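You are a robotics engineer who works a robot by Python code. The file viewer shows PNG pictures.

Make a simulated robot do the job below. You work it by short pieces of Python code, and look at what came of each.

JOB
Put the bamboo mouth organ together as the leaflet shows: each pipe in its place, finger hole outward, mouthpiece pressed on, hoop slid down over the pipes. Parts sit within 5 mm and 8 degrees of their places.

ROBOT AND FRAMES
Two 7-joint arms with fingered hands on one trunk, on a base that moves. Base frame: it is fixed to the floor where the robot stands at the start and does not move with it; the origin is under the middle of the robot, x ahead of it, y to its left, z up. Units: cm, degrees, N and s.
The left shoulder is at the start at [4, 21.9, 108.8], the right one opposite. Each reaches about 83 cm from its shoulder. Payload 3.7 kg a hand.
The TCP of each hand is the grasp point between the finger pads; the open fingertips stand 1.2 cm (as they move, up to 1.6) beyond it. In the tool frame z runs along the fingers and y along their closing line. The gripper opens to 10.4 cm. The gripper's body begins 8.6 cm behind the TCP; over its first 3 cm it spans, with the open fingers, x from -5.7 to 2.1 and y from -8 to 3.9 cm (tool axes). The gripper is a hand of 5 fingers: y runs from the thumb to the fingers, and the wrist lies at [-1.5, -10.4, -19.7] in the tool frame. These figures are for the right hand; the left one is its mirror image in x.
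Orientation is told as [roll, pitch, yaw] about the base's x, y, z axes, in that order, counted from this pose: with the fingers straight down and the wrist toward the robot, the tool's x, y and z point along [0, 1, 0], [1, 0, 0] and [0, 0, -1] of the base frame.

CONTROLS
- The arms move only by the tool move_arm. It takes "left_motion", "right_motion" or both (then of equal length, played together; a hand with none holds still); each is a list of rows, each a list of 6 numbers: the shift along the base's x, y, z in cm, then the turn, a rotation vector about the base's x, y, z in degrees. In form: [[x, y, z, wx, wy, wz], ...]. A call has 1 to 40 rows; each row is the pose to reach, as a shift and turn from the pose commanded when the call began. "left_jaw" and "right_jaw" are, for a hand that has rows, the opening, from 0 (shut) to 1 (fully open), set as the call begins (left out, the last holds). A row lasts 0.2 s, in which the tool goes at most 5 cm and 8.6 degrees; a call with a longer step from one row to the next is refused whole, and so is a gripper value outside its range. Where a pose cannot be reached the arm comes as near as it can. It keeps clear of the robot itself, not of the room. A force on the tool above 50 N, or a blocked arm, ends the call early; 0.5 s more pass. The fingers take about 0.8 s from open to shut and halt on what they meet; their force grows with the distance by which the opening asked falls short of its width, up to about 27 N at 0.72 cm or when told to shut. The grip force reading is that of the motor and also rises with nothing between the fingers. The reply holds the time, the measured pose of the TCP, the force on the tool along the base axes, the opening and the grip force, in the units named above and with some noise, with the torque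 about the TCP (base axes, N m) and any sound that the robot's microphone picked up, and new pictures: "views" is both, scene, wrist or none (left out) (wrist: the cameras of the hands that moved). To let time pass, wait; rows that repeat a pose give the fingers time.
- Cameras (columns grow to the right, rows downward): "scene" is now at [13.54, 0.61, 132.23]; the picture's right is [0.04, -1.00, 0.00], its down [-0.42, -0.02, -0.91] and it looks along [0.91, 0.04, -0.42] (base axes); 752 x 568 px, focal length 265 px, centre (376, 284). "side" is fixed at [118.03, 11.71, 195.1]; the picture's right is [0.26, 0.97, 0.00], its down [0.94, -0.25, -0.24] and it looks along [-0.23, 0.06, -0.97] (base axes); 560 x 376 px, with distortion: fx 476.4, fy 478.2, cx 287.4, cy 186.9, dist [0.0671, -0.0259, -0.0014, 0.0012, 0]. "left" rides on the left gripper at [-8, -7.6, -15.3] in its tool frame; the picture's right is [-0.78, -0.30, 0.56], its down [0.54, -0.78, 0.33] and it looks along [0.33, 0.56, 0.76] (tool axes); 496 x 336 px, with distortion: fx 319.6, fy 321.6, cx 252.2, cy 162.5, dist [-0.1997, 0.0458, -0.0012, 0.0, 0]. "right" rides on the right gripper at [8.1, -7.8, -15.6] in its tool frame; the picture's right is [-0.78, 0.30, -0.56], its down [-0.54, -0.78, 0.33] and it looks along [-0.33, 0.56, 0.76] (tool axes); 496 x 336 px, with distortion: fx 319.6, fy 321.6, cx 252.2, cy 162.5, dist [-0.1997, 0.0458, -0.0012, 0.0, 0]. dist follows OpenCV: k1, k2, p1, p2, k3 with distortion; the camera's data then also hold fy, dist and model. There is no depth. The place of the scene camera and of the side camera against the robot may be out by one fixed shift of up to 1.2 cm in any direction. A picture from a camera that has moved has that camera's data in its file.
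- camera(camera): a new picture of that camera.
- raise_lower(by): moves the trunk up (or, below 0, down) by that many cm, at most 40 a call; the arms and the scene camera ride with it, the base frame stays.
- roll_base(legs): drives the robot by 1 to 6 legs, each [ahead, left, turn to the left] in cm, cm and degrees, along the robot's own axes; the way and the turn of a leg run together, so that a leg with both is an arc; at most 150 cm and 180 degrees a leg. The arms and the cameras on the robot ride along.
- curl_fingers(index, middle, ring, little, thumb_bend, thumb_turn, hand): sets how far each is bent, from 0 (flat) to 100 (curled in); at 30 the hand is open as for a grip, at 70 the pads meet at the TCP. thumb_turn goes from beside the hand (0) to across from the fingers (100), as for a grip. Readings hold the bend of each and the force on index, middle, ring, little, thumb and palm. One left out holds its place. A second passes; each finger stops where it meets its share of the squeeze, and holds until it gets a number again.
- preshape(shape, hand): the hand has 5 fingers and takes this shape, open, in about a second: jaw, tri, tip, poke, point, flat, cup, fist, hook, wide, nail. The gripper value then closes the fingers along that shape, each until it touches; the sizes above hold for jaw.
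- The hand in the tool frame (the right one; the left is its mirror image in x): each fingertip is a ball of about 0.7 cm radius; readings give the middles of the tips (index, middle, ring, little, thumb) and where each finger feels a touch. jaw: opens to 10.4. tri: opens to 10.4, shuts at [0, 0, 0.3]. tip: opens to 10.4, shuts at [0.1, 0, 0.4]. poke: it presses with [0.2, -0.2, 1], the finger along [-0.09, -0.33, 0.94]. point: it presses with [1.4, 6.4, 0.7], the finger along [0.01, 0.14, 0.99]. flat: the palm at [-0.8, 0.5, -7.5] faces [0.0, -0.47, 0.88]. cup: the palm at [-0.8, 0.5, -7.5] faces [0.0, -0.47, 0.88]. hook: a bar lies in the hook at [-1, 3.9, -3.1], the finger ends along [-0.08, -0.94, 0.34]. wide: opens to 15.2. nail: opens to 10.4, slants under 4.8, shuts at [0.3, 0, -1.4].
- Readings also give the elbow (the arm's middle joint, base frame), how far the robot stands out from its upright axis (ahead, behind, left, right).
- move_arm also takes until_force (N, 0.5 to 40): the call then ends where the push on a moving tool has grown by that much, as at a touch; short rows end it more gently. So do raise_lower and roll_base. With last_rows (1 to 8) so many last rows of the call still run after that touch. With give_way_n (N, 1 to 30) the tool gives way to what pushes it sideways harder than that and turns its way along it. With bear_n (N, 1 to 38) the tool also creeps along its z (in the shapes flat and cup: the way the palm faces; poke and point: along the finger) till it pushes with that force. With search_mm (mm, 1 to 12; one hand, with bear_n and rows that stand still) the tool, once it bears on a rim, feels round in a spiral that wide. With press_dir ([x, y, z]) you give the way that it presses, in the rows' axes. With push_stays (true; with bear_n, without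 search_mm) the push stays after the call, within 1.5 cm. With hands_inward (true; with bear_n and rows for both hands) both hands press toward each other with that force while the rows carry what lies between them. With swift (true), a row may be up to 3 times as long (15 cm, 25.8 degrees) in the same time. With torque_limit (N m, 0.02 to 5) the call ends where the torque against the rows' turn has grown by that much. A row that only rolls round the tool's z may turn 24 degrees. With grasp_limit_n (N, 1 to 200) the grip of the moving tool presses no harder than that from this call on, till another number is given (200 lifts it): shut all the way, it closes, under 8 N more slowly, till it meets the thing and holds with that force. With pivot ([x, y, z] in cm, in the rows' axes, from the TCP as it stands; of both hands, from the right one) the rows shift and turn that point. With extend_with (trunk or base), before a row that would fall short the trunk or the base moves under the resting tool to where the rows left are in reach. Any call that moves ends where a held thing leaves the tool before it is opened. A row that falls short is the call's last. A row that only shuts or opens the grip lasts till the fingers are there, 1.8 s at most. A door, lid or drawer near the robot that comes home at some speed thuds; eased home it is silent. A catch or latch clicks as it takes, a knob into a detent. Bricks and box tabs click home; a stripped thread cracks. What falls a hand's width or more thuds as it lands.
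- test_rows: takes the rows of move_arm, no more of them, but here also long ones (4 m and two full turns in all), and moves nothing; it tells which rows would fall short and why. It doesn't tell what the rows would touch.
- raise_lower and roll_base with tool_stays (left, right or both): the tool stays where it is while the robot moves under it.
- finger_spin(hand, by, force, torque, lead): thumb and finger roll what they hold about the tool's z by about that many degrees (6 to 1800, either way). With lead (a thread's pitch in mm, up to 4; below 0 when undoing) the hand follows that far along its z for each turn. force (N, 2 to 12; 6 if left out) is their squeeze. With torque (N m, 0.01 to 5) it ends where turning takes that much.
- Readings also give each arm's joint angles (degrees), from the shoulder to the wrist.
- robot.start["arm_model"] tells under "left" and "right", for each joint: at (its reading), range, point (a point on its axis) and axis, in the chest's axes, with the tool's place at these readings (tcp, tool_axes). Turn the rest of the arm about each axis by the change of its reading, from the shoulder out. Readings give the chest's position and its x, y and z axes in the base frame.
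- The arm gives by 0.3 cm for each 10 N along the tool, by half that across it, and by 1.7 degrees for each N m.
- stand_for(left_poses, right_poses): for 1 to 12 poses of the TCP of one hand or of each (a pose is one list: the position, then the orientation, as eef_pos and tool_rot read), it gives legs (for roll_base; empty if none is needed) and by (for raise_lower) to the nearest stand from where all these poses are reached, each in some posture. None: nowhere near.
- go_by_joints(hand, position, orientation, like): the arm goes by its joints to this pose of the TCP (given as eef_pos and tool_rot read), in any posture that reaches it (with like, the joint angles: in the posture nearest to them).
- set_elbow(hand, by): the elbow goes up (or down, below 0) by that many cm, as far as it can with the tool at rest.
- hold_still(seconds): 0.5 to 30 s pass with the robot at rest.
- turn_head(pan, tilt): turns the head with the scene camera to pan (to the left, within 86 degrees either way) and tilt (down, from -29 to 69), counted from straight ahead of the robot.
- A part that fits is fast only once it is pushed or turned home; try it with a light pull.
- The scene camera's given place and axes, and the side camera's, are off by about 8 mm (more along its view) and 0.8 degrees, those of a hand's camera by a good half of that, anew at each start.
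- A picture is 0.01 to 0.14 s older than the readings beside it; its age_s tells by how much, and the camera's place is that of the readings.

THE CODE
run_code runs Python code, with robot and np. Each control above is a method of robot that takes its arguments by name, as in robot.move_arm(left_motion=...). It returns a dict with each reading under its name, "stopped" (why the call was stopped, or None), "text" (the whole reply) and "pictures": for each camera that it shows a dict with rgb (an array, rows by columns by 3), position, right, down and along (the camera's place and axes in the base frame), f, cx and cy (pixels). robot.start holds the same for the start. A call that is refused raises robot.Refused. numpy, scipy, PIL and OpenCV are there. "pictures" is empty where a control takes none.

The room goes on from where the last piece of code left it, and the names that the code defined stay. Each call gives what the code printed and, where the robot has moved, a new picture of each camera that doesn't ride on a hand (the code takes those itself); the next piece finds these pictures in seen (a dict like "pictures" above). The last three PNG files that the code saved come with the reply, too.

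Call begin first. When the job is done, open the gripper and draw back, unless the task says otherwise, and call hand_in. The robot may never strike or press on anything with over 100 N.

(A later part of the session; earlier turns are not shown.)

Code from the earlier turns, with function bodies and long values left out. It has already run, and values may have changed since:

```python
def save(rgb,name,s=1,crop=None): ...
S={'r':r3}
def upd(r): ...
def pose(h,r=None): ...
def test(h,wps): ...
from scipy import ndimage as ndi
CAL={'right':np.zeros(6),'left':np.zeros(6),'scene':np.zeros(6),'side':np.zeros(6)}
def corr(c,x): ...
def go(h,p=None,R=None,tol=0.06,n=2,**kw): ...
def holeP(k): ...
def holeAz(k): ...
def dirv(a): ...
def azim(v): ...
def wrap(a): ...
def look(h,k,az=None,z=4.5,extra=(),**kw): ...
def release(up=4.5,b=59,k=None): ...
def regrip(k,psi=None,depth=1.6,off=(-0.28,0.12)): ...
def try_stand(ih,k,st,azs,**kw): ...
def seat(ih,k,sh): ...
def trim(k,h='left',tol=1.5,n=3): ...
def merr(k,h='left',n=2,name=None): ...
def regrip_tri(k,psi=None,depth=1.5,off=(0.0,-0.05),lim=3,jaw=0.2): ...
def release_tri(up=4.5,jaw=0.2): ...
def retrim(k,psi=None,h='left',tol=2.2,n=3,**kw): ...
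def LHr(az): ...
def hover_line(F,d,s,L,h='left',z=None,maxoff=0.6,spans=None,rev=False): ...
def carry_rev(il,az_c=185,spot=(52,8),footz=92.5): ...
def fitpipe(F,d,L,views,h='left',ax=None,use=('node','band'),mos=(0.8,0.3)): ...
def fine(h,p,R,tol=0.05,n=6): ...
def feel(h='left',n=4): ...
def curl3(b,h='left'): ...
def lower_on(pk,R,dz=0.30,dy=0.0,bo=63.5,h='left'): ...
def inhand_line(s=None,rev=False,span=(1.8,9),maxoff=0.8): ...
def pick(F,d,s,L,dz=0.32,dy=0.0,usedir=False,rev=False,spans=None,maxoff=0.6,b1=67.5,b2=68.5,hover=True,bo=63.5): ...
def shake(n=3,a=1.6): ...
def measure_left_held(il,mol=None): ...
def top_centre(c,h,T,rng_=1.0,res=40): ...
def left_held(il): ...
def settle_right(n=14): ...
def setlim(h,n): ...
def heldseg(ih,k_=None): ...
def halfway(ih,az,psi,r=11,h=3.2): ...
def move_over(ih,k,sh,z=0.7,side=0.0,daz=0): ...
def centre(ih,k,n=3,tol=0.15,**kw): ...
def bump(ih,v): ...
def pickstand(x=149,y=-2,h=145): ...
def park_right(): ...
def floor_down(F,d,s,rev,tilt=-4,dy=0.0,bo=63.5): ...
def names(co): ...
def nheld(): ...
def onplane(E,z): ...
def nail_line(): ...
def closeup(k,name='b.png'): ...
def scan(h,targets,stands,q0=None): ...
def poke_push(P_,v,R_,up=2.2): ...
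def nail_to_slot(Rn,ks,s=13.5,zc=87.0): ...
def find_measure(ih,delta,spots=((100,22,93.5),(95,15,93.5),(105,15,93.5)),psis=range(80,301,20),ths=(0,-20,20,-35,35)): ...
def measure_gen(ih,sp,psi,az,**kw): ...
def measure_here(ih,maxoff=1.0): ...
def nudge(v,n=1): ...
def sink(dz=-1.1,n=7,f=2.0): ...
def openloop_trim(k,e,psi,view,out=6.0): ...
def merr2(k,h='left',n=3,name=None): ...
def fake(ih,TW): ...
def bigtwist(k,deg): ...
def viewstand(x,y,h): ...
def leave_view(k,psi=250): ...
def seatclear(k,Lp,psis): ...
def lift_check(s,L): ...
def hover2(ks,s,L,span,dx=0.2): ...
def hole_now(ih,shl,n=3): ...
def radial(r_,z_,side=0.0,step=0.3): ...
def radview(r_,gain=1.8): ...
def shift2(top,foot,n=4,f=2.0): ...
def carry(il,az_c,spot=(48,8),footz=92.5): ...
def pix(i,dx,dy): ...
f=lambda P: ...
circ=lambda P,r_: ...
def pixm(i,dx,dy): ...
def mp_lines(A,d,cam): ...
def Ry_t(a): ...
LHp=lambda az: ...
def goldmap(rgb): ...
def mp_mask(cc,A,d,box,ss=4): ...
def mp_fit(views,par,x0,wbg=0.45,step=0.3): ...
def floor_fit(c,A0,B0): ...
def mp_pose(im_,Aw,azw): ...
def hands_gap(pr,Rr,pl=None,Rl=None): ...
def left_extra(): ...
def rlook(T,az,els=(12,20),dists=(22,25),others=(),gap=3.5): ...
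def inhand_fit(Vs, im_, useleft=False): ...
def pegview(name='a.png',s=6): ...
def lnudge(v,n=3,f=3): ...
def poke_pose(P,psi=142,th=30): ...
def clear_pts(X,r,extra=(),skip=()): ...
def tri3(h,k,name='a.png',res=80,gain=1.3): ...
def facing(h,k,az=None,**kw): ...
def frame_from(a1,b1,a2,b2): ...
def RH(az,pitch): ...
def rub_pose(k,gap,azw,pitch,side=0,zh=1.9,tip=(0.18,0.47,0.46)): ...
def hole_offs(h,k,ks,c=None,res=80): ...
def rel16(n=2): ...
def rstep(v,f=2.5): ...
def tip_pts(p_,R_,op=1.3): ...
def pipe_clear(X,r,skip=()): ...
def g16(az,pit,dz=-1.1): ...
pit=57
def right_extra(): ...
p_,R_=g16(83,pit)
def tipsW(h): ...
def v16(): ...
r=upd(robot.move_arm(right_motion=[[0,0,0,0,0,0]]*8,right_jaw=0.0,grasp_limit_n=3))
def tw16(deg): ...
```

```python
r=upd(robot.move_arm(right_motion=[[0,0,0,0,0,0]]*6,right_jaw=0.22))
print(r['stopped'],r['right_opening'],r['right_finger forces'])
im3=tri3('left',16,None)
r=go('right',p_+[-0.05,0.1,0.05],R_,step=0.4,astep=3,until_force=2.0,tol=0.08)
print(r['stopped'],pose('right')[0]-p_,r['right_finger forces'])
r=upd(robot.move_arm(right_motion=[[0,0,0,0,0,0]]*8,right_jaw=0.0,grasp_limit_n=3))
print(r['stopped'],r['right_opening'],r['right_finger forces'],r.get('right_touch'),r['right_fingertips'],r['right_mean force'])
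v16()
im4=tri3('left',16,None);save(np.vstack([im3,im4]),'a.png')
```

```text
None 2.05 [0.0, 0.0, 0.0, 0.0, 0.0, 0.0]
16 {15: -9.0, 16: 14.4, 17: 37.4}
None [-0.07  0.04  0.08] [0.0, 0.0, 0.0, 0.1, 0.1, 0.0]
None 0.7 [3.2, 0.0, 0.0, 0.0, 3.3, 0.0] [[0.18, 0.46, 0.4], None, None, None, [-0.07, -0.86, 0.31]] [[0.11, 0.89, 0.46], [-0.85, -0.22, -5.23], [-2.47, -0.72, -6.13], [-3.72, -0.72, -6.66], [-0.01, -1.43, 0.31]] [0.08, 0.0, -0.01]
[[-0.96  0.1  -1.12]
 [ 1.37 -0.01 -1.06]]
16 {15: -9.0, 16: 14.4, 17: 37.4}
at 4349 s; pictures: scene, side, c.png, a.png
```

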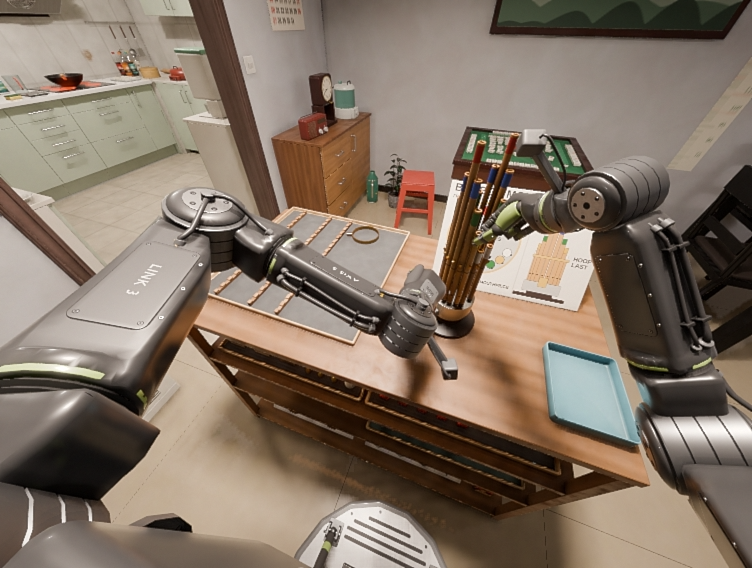

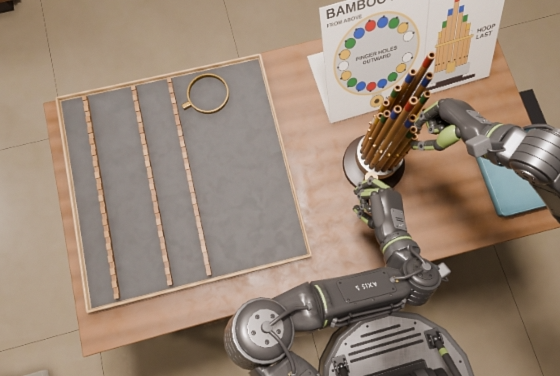

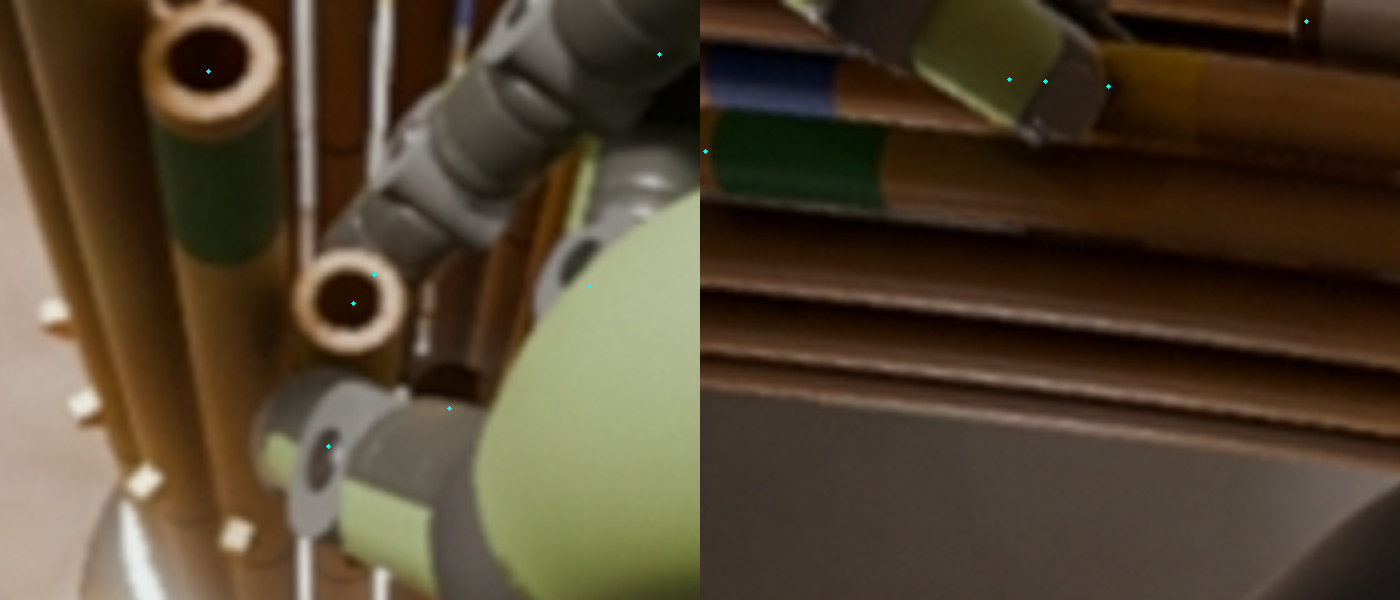

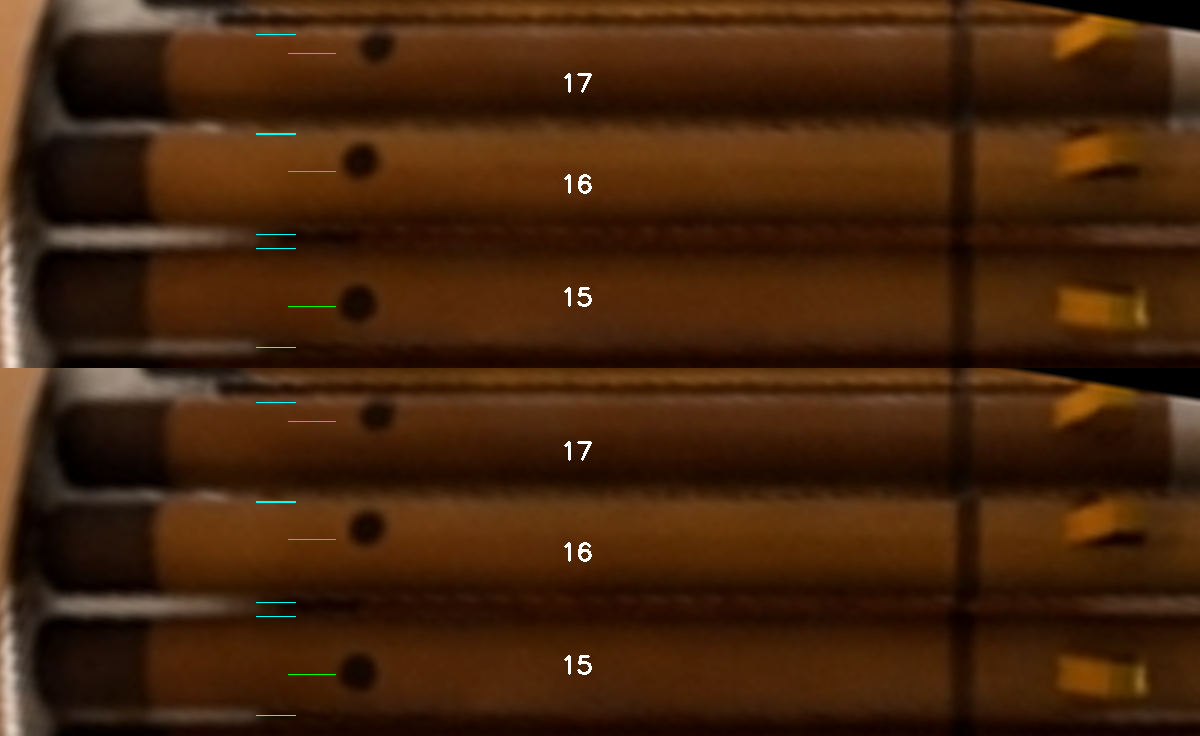

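```python
tw16(-10)
v16()
im5=tri3('left',16,'a.png')
```

```text
None [2.9, 0.1, 0.1, 0.0, 2.8, 0.1] [[0.08, 0.55, 0.49], None, None, None, [-0.04, -0.64, 0.21]] [-0.1, 0.69, 0.3]
[[-1.12  0.3  -1.15]
 [ 1.25 -0.24 -1.01]]
16 {15: -9.1, 16: 14.3, 17: 37.3}
at 4352 s; pictures: scene, side, c.png, a.png
```

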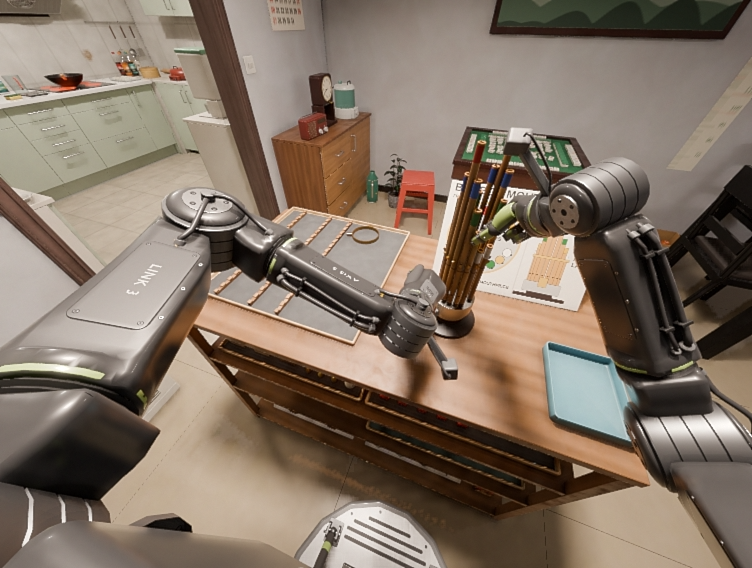

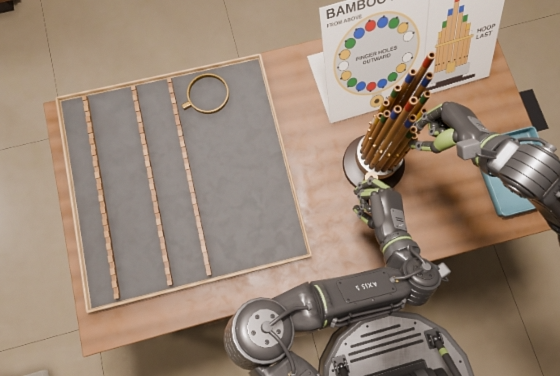

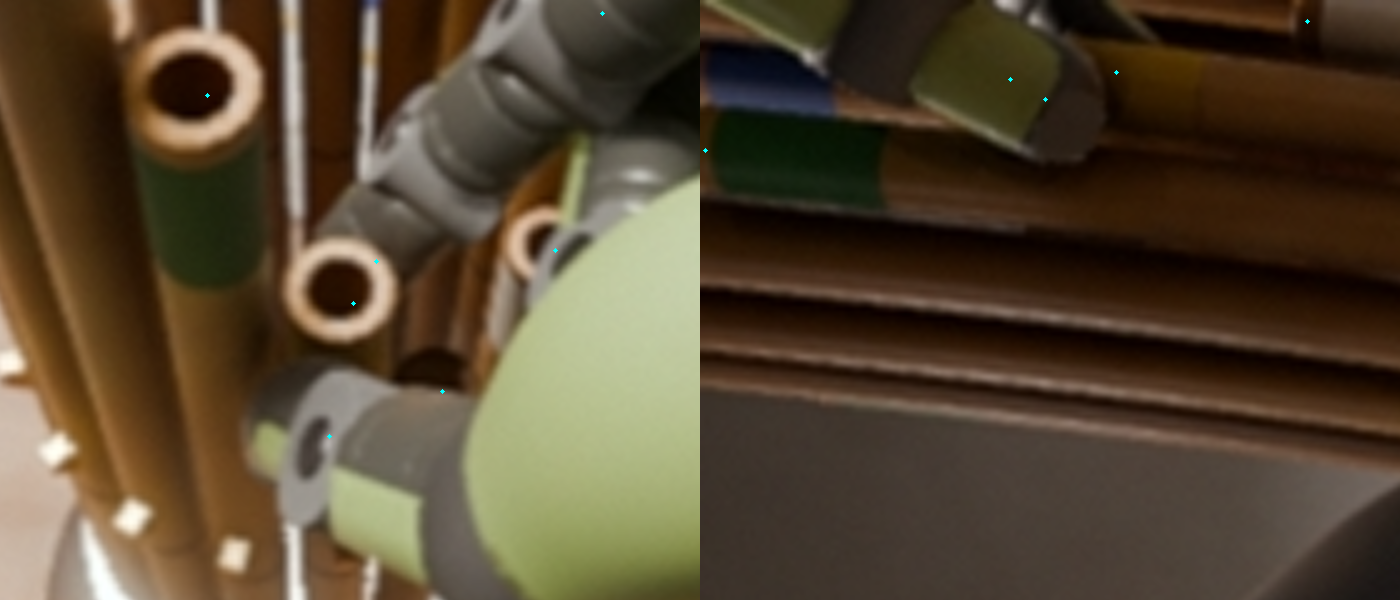

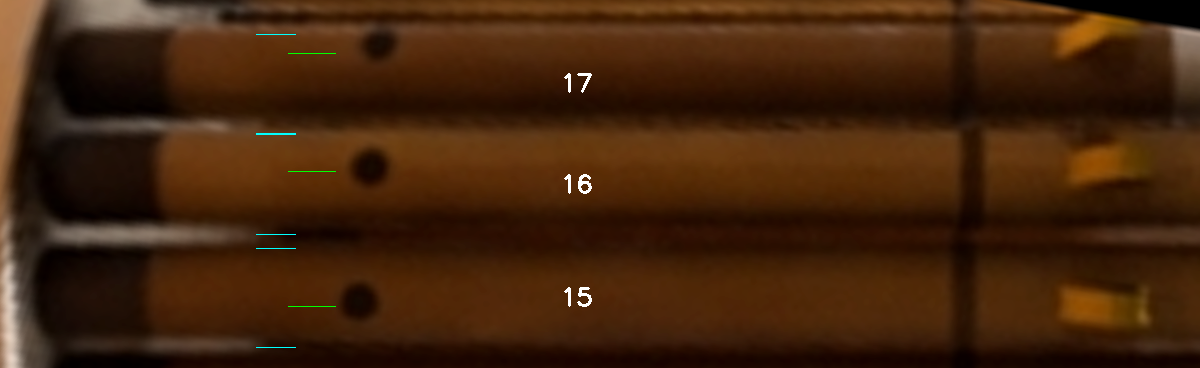

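```python
r=upd(robot.move_arm(right_motion=[[0,0,-0.05,0,0,0],[0,0,-0.1,0,0,0],[0,0,-0.12,0,0,0],[0,0,-0.12,0,0,0]],until_force=2))
print(r['stopped'],r['right_contact_force'])
im5=tri3('left',16,None)
r=upd(robot.move_arm(right_motion=[[0,0,0,0,0,0]]*6,right_jaw=0.24))
im6=tri3('left',16,None);save(np.vstack([im5,im6]),'a.png')
print(r['right_opening'],r['right_finger forces'])
```

```text
None [-0.2, -0.1, -0.2]
16 {15: -9.1, 16: 14.3, 17: 37.3}
16 {15: -9.1, 16: 14.3, 17: 37.3}
2.38 [0.1, 0.1, 0.1, 0.0, 0.0, 0.0]
at 4356 s; pictures: scene, side, a.png
```

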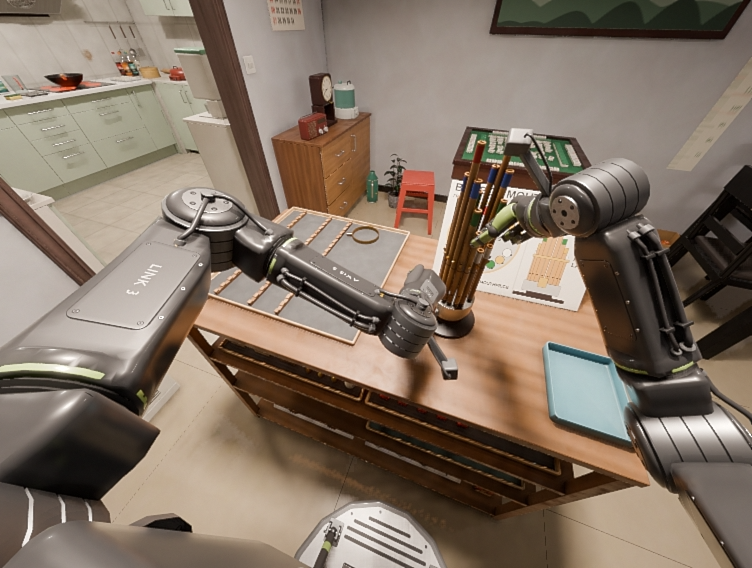

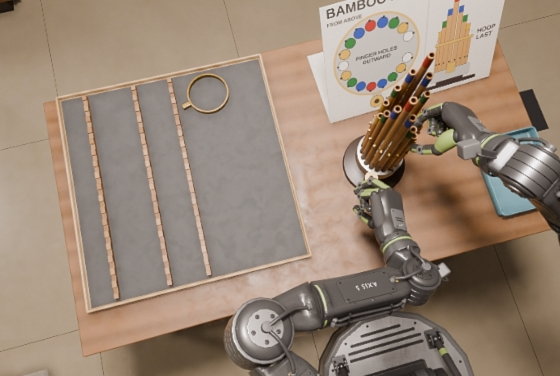

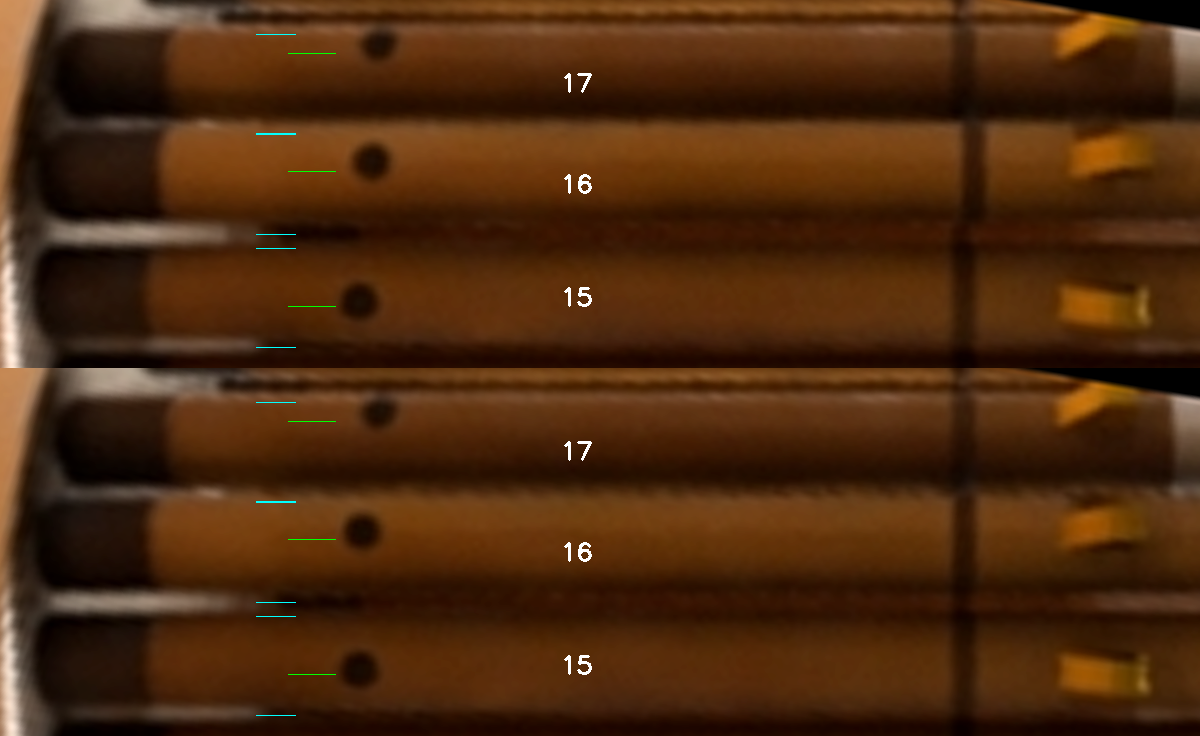

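```python
def hc(im,y0,x0=362):
    g=np.log(im[...,0].astype(float)+8);sub=g[y0-30:y0+30,x0-40:x0+45]
    bg=0.5*(sub[:,:8].mean(1)+sub[:,-8:].mean(1));w=np.clip(bg[:,None]-sub-0.2,0,None);w=np.minimum(w,0.4)
    yy,xx=np.mgrid[:60,:85];return y0-30+(w*yy).sum()/w.sum(),x0-40+(w*xx).sum()/w.sum()
def e16():
    im=tri3('left',16,None);a=hc(im,166);b=hc(im,302);print('rel',np.round(a,1),np.round(b,1),'err ~ %.1f'%((-133.5-(a[0]-b[0]))/0.84));return im
e16()
r=go('right',p_+[-0.05,0.1,0.05],R_,step=0.4,astep=3,until_force=2.0,tol=0.08)
print(r['stopped'],pose('right')[0]-p_,r['right_finger forces'])
r=upd(robot.move_arm(right_motion=[[0,0,0,0,0,0]]*8,right_jaw=0.0,grasp_limit_n=3))
print(r['stopped'],r['right_opening'],r['right_finger forces'],r.get('right_touch'),r['right_mean force'])
i1=e16();tw16(-8);i2=e16();save(np.vstack([i1,i2]),'a.png')
```

```text
16 {15: -9.1, 16: 14.3, 17: 37.3}
rel [163.1 361.4] [301.3 358.4] err ~ 5.5
None [-0.12  0.19 -0.04] [0.1, 0.0, 0.0, 0.1, 0.0, 0.1]
None 0.67 [3.5, 0.0, 0.0, 0.0, 3.6, 0.0] [[0.2, 0.4, 0.46], None, None, None, [0.21, -0.88, 0.39]] [-0.16, -0.16, 0.03]
16 {15: -9.1, 16: 14.3, 17: 37.3}
rel [167.1 362.7] [301.9 358.4] err ~ 1.6
None [3.5, 0.0, 0.0, 0.0, 3.5, 0.1] [[0.2, 0.41, 0.54], None, None, None, [0.24, -1.0, 0.37]] [0.68, 0.31, -0.06]
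16 {15: -9.1, 16: 14.3, 17: 37.3}
rel [173.3 374.5] [301.7 358.4] err ~ -6.1
at 4365 s; pictures: scene, side, a.png
```

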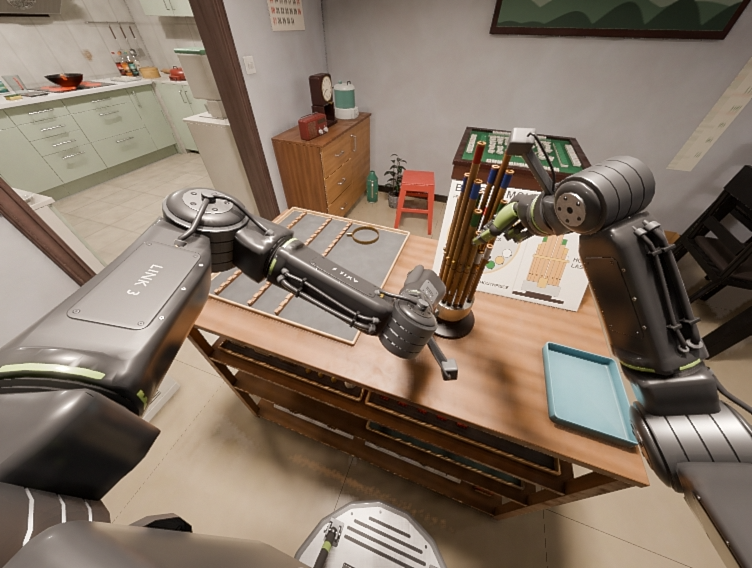

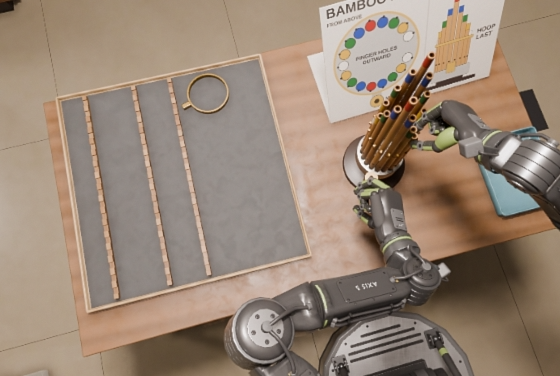

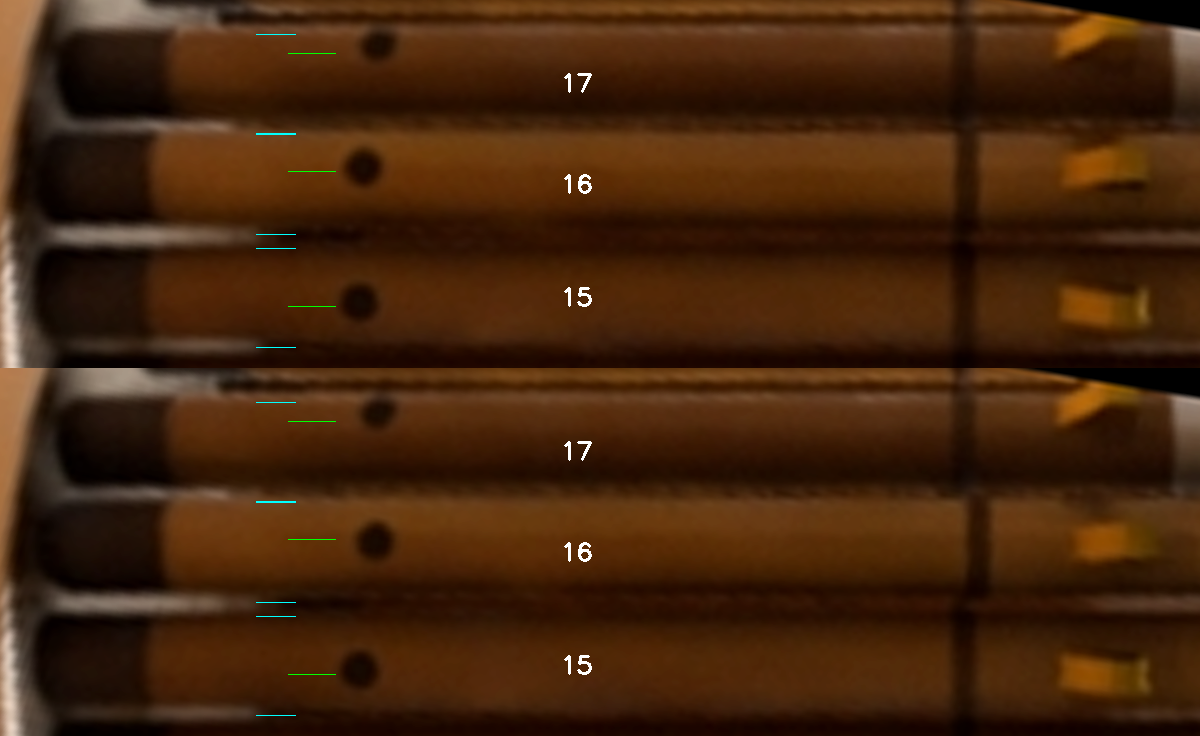

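```python
tw16(2);i1=e16()
r=upd(robot.move_arm(right_motion=[[0,0,0,0,0,0]]*6,right_jaw=0.24))
i2=e16();save(np.vstack([i1,i2]),'a.png')
```

```text
None [3.7, 0.0, 0.0, 0.0, 3.5, 0.0] [[0.24, 0.41, 0.54], None, None, None, [0.16, -0.97, 0.42]] [0.02, -0.22, -0.6]
16 {15: -9.1, 16: 14.3, 17: 37.3}
rel [173.5 367.3] [301.8 358.9] err ~ -6.2
16 {15: -9.1, 16: 14.3, 17: 37.3}
rel [170.5 360.6] [301.5 358.5] err ~ -3.0
at 4369 s; pictures: scene, side, a.png
```

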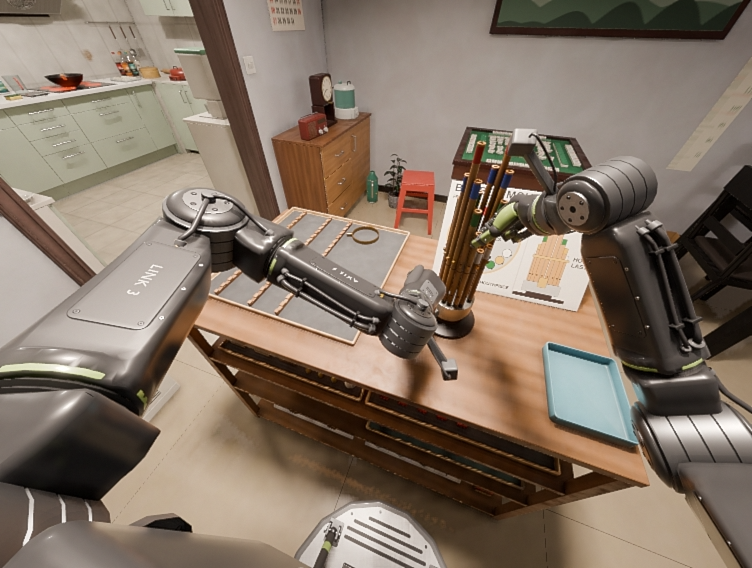

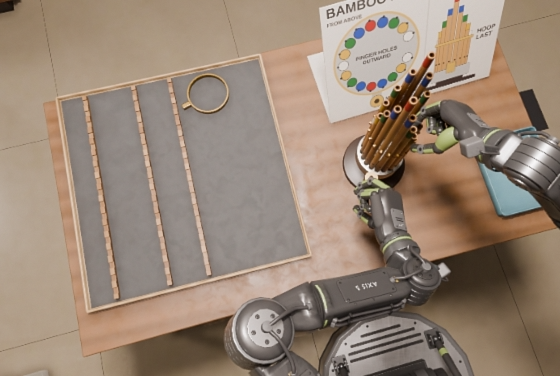

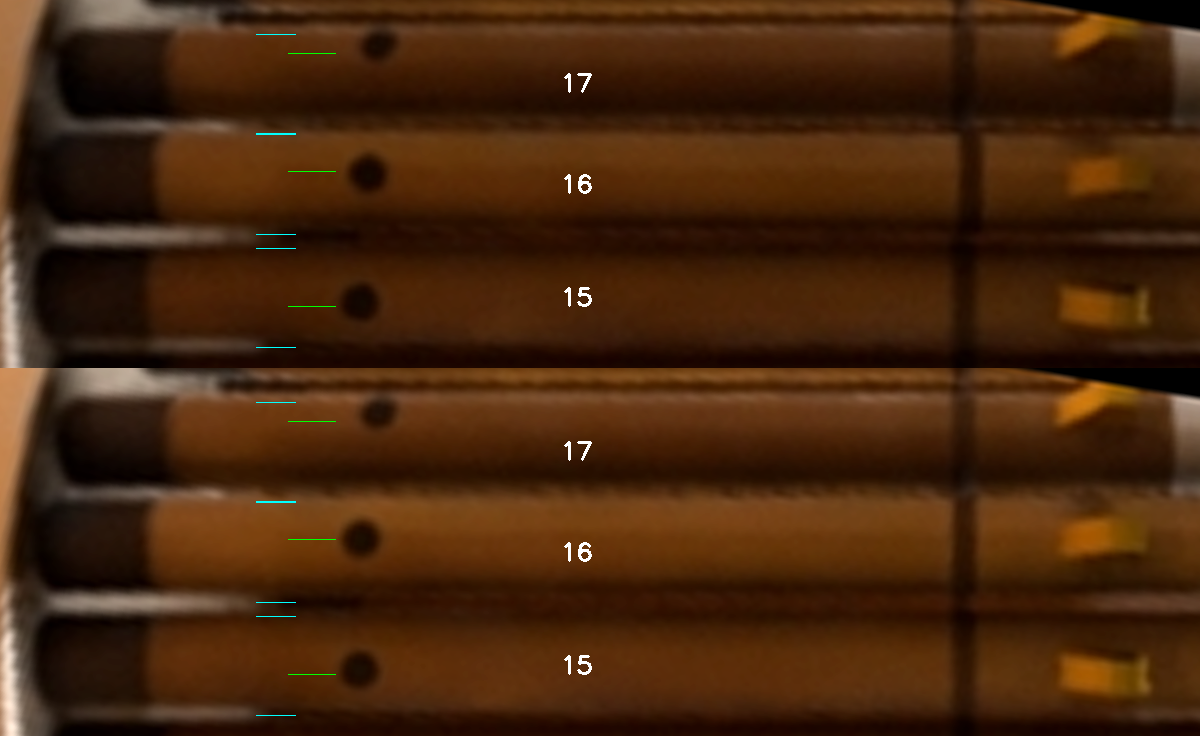

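```python
pc,Rc=pose('right')
wps=[(pc+[0,0,2.7],Rc),(pc+[0,0,2.7]+9*dirv(55),Rc)]
assert test('right',wps)['text'].startswith('every')
r=go('right',*wps[1],via=wps[:1],step=0.8,until_force=2.5,tol=0.5);print(r['stopped'])
ex=right_extra()
look('left',16,12,z=7,extra=ex,els=(20,),dists=(24,),rolls=(40,),uvs=((250,45),))
print(hands_gap(*pose('right')))
i1=tri3('left',16,None,gain=1.5);i2=tri3('left',15,None,gain=1.5);save(np.vstack([i1,i2]),'a.png')
```

```text
None
path clearance 4.6 margin 17
look left 16 12 20 24 (250, 45) 40 [89.1, 17.3, -101.8, 108.7, 35.4, -98.8, 67.0]
10.590403626356292
16 {15: -23.1, 16: 0.4, 17: 23.9}
15 {14: -46.0, 15: -23.1, 16: 0.4}
at 4377 s; pictures: scene, side, a.png
```

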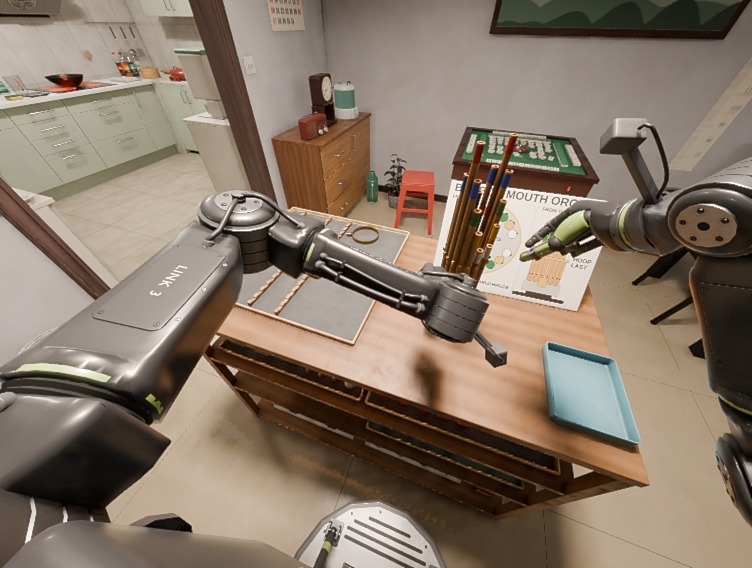

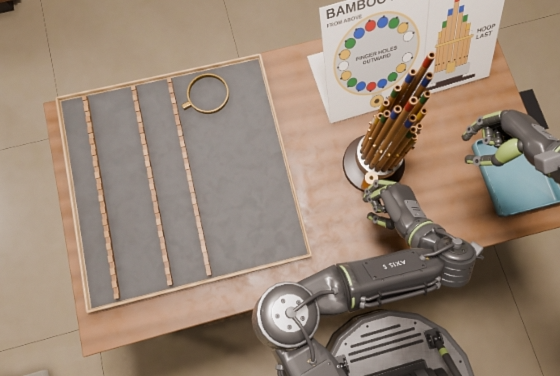

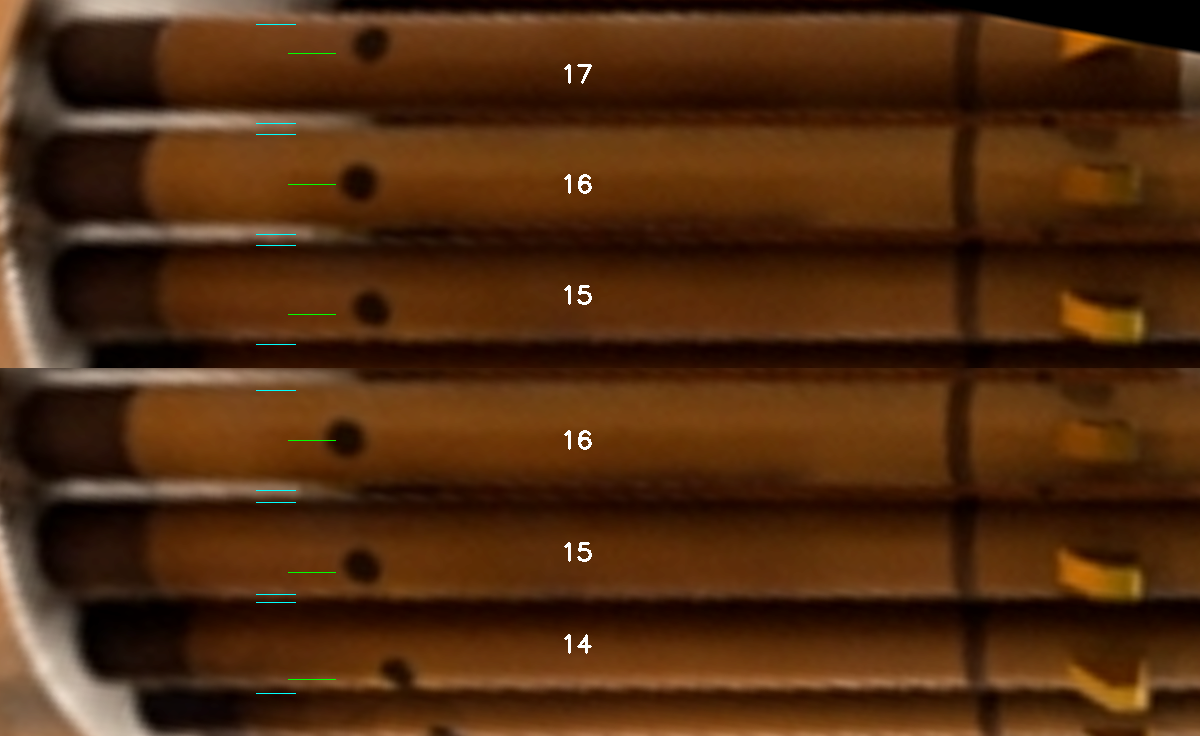

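```python
def edges_c(im,yc,x0=170,x1=260):
    g=im[:,x0:x1].astype(float);b=g[...,2].mean(1)
    d=np.gradient(ndi.gaussian_filter1d(b,1.0))
    def pk(a,lo,hi):
        i=lo+np.argmax(a[lo:hi]);w=np.clip(a[i-4:i+5],0,None);return (w*np.arange(i-4,i+5)).sum()/w.sum()
    return pk(-d,yc-62,yc-40),pk(d,yc+36,yc+60)
def e16(n=2,y0=180):
    v=[]
    for i in range(n):
        import io,contextlib
        with contextlib.redirect_stdout(io.StringIO()): im=tri3('left',16,None,gain=1.4)
        cam=corr(S['c'],CAL['left'])['position'];th=wrap(holeAz(16)-azim(cam-holeP(16)))
        a=hc(im,y0);t,b=edges_c(im,y0,170,250);v.append([a[0],a[1],t,b,np.degrees(np.arcsin(((t+b)/2-a[0])/49.6/1.025))-th])
    print('hole,x,top,bot,err',np.round(np.mean(v,0),1));return im
e16()
print(hands_gap(p_,R_),hands_gap(*g16(75,pit)))
pa,Ra=g16(77,pit)
wps=[(pa+[0,0,2.7]+3*dirv(55),Ra),(pa+[-0.05,0.08,2.7],Ra)]
assert test('right',wps)['text'].startswith('every')
r=go('right',*wps[1],via=wps[:1],step=0.8,until_force=2.5,tol=0.1);print(r['stopped'])
r=go('right',pa+[-0.05,0.1,0.05],Ra,step=0.4,until_force=2.0,tol=0.08);print(r['stopped'],pose('right')[0]-pa,r['right_finger forces'])
v16();save(e16(),'a.png')
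```

```text
hole,x,top,bot,err [183.2 358.5 128.5 225.5  -7.5]
8.122436136827327 7.8667527713188985
None
None [-0.    0.13 -0.05] [0.0, 0.0, 0.1, 0.0, 0.0, 0.1]
[[-1.97  0.61 -1.24]
 [ 2.09 -0.27 -1.12]]
hole,x,top,bot,err [182.6 358.4 128.2 225.9  -6.8]
at 4389 s; pictures: scene, side, c.png, a.png
```

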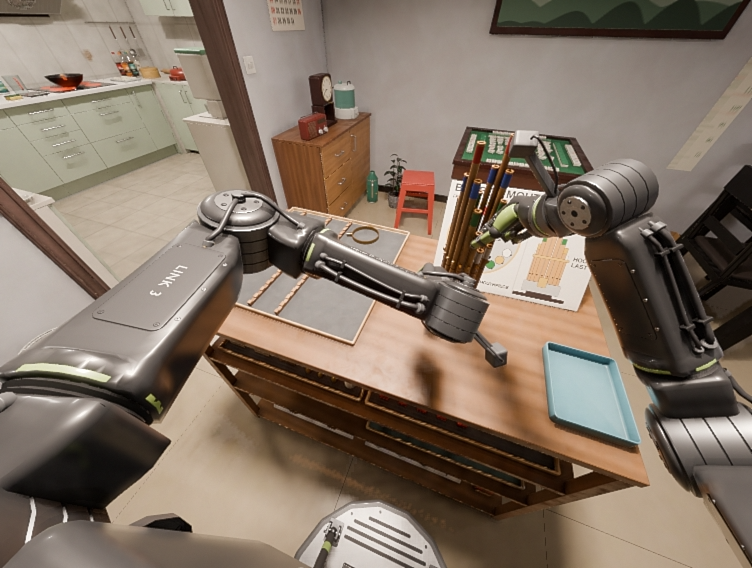

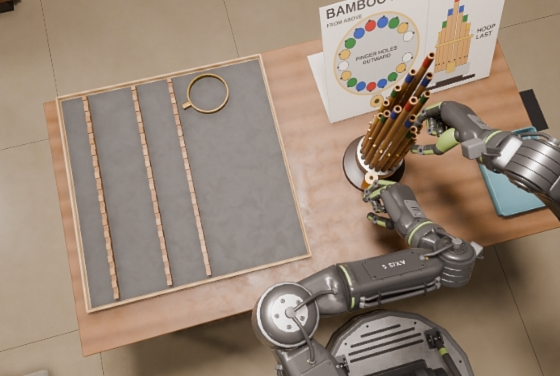

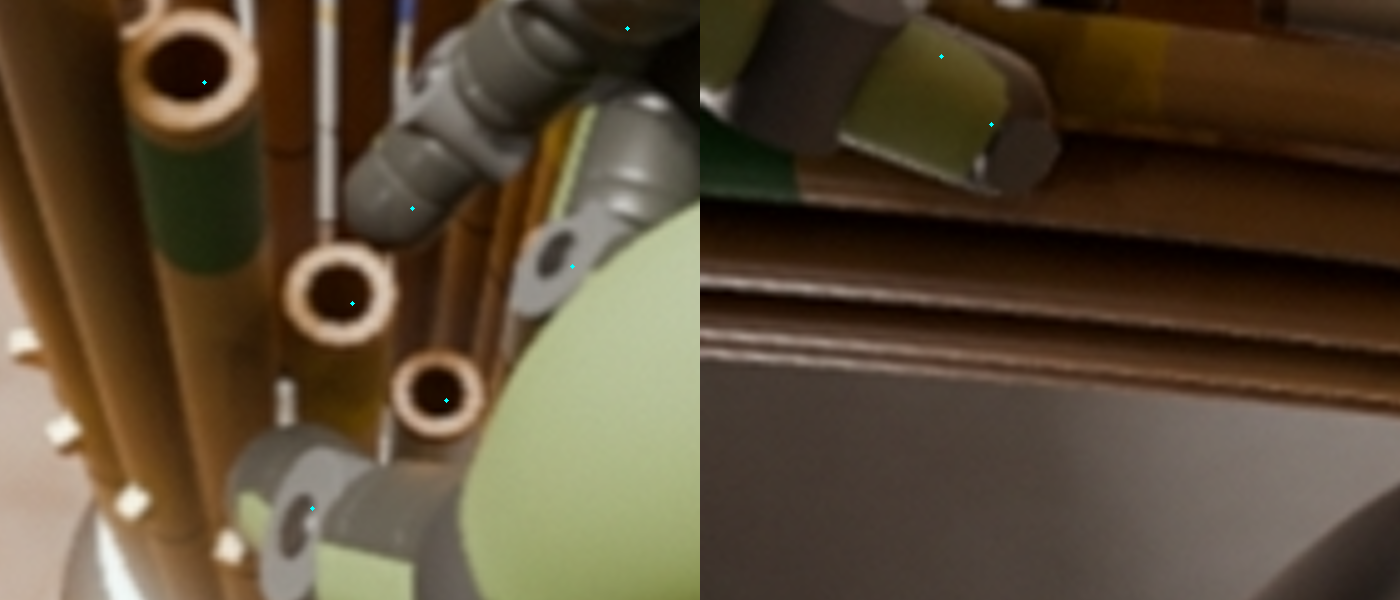

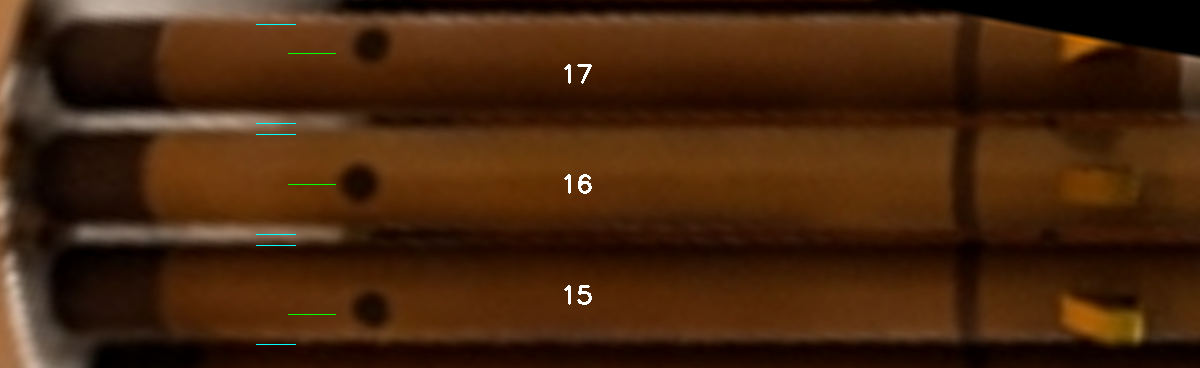

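```python
r=upd(robot.move_arm(right_motion=[[0,0,0,0,0,0]]*8,right_jaw=0.0,grasp_limit_n=3))
print(r['stopped'],r['right_opening'],r['right_finger forces'],r.get('right_touch'),r['right_mean force'])
i1=e16();tw16(6);i2=e16();save(np.vstack([i1,i2]),'a.png')
```

```text
None 0.49 [4.0, 0.0, 0.0, 0.0, 3.8, 0.0] [[0.15, 0.54, 0.53], None, None, None, [0.25, -0.62, 0.38]] [-0.07, -0.08, 0.34]
hole,x,top,bot,err [181.1 360.  128.  225.   -5.8]
None [3.8, 0.1, 0.1, 0.0, 3.8, 0.0] [[0.19, 0.5, 0.49], None, None, None, [0.17, -0.69, 0.41]] [-0.1, 0.15, 0.45]
hole,x,top,bot,err [181.4 358.1 129.5 226.8  -4.2]
at 4395 s; pictures: scene, side, a.png
```

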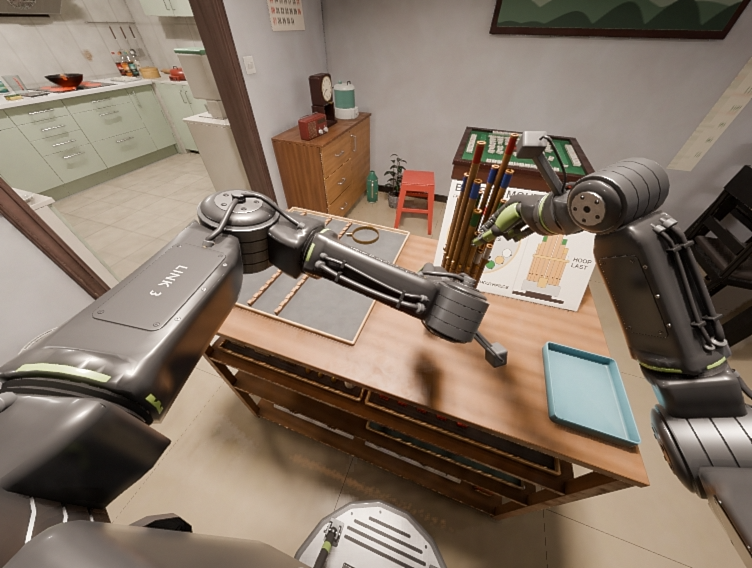

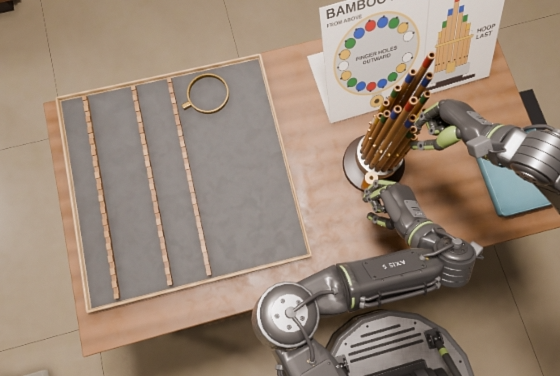

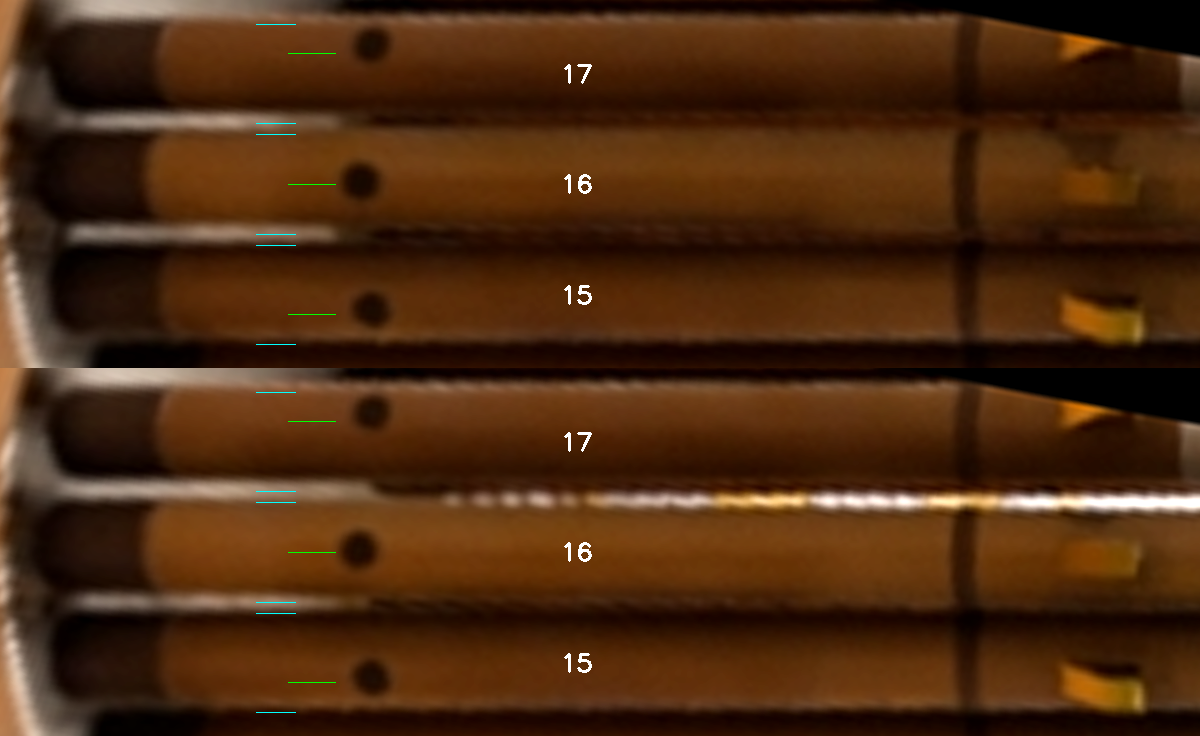

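```python
r=upd(robot.move_arm(right_motion=[[0,0,0,0,0,0]]*6,right_jaw=0.24))
i2=e16();save(i2,'a.png')
```

```text
hole,x,top,bot,err [177.8 357.9 127.9 225.   -2. ]
at 4398 s; pictures: scene, side, a.png
```

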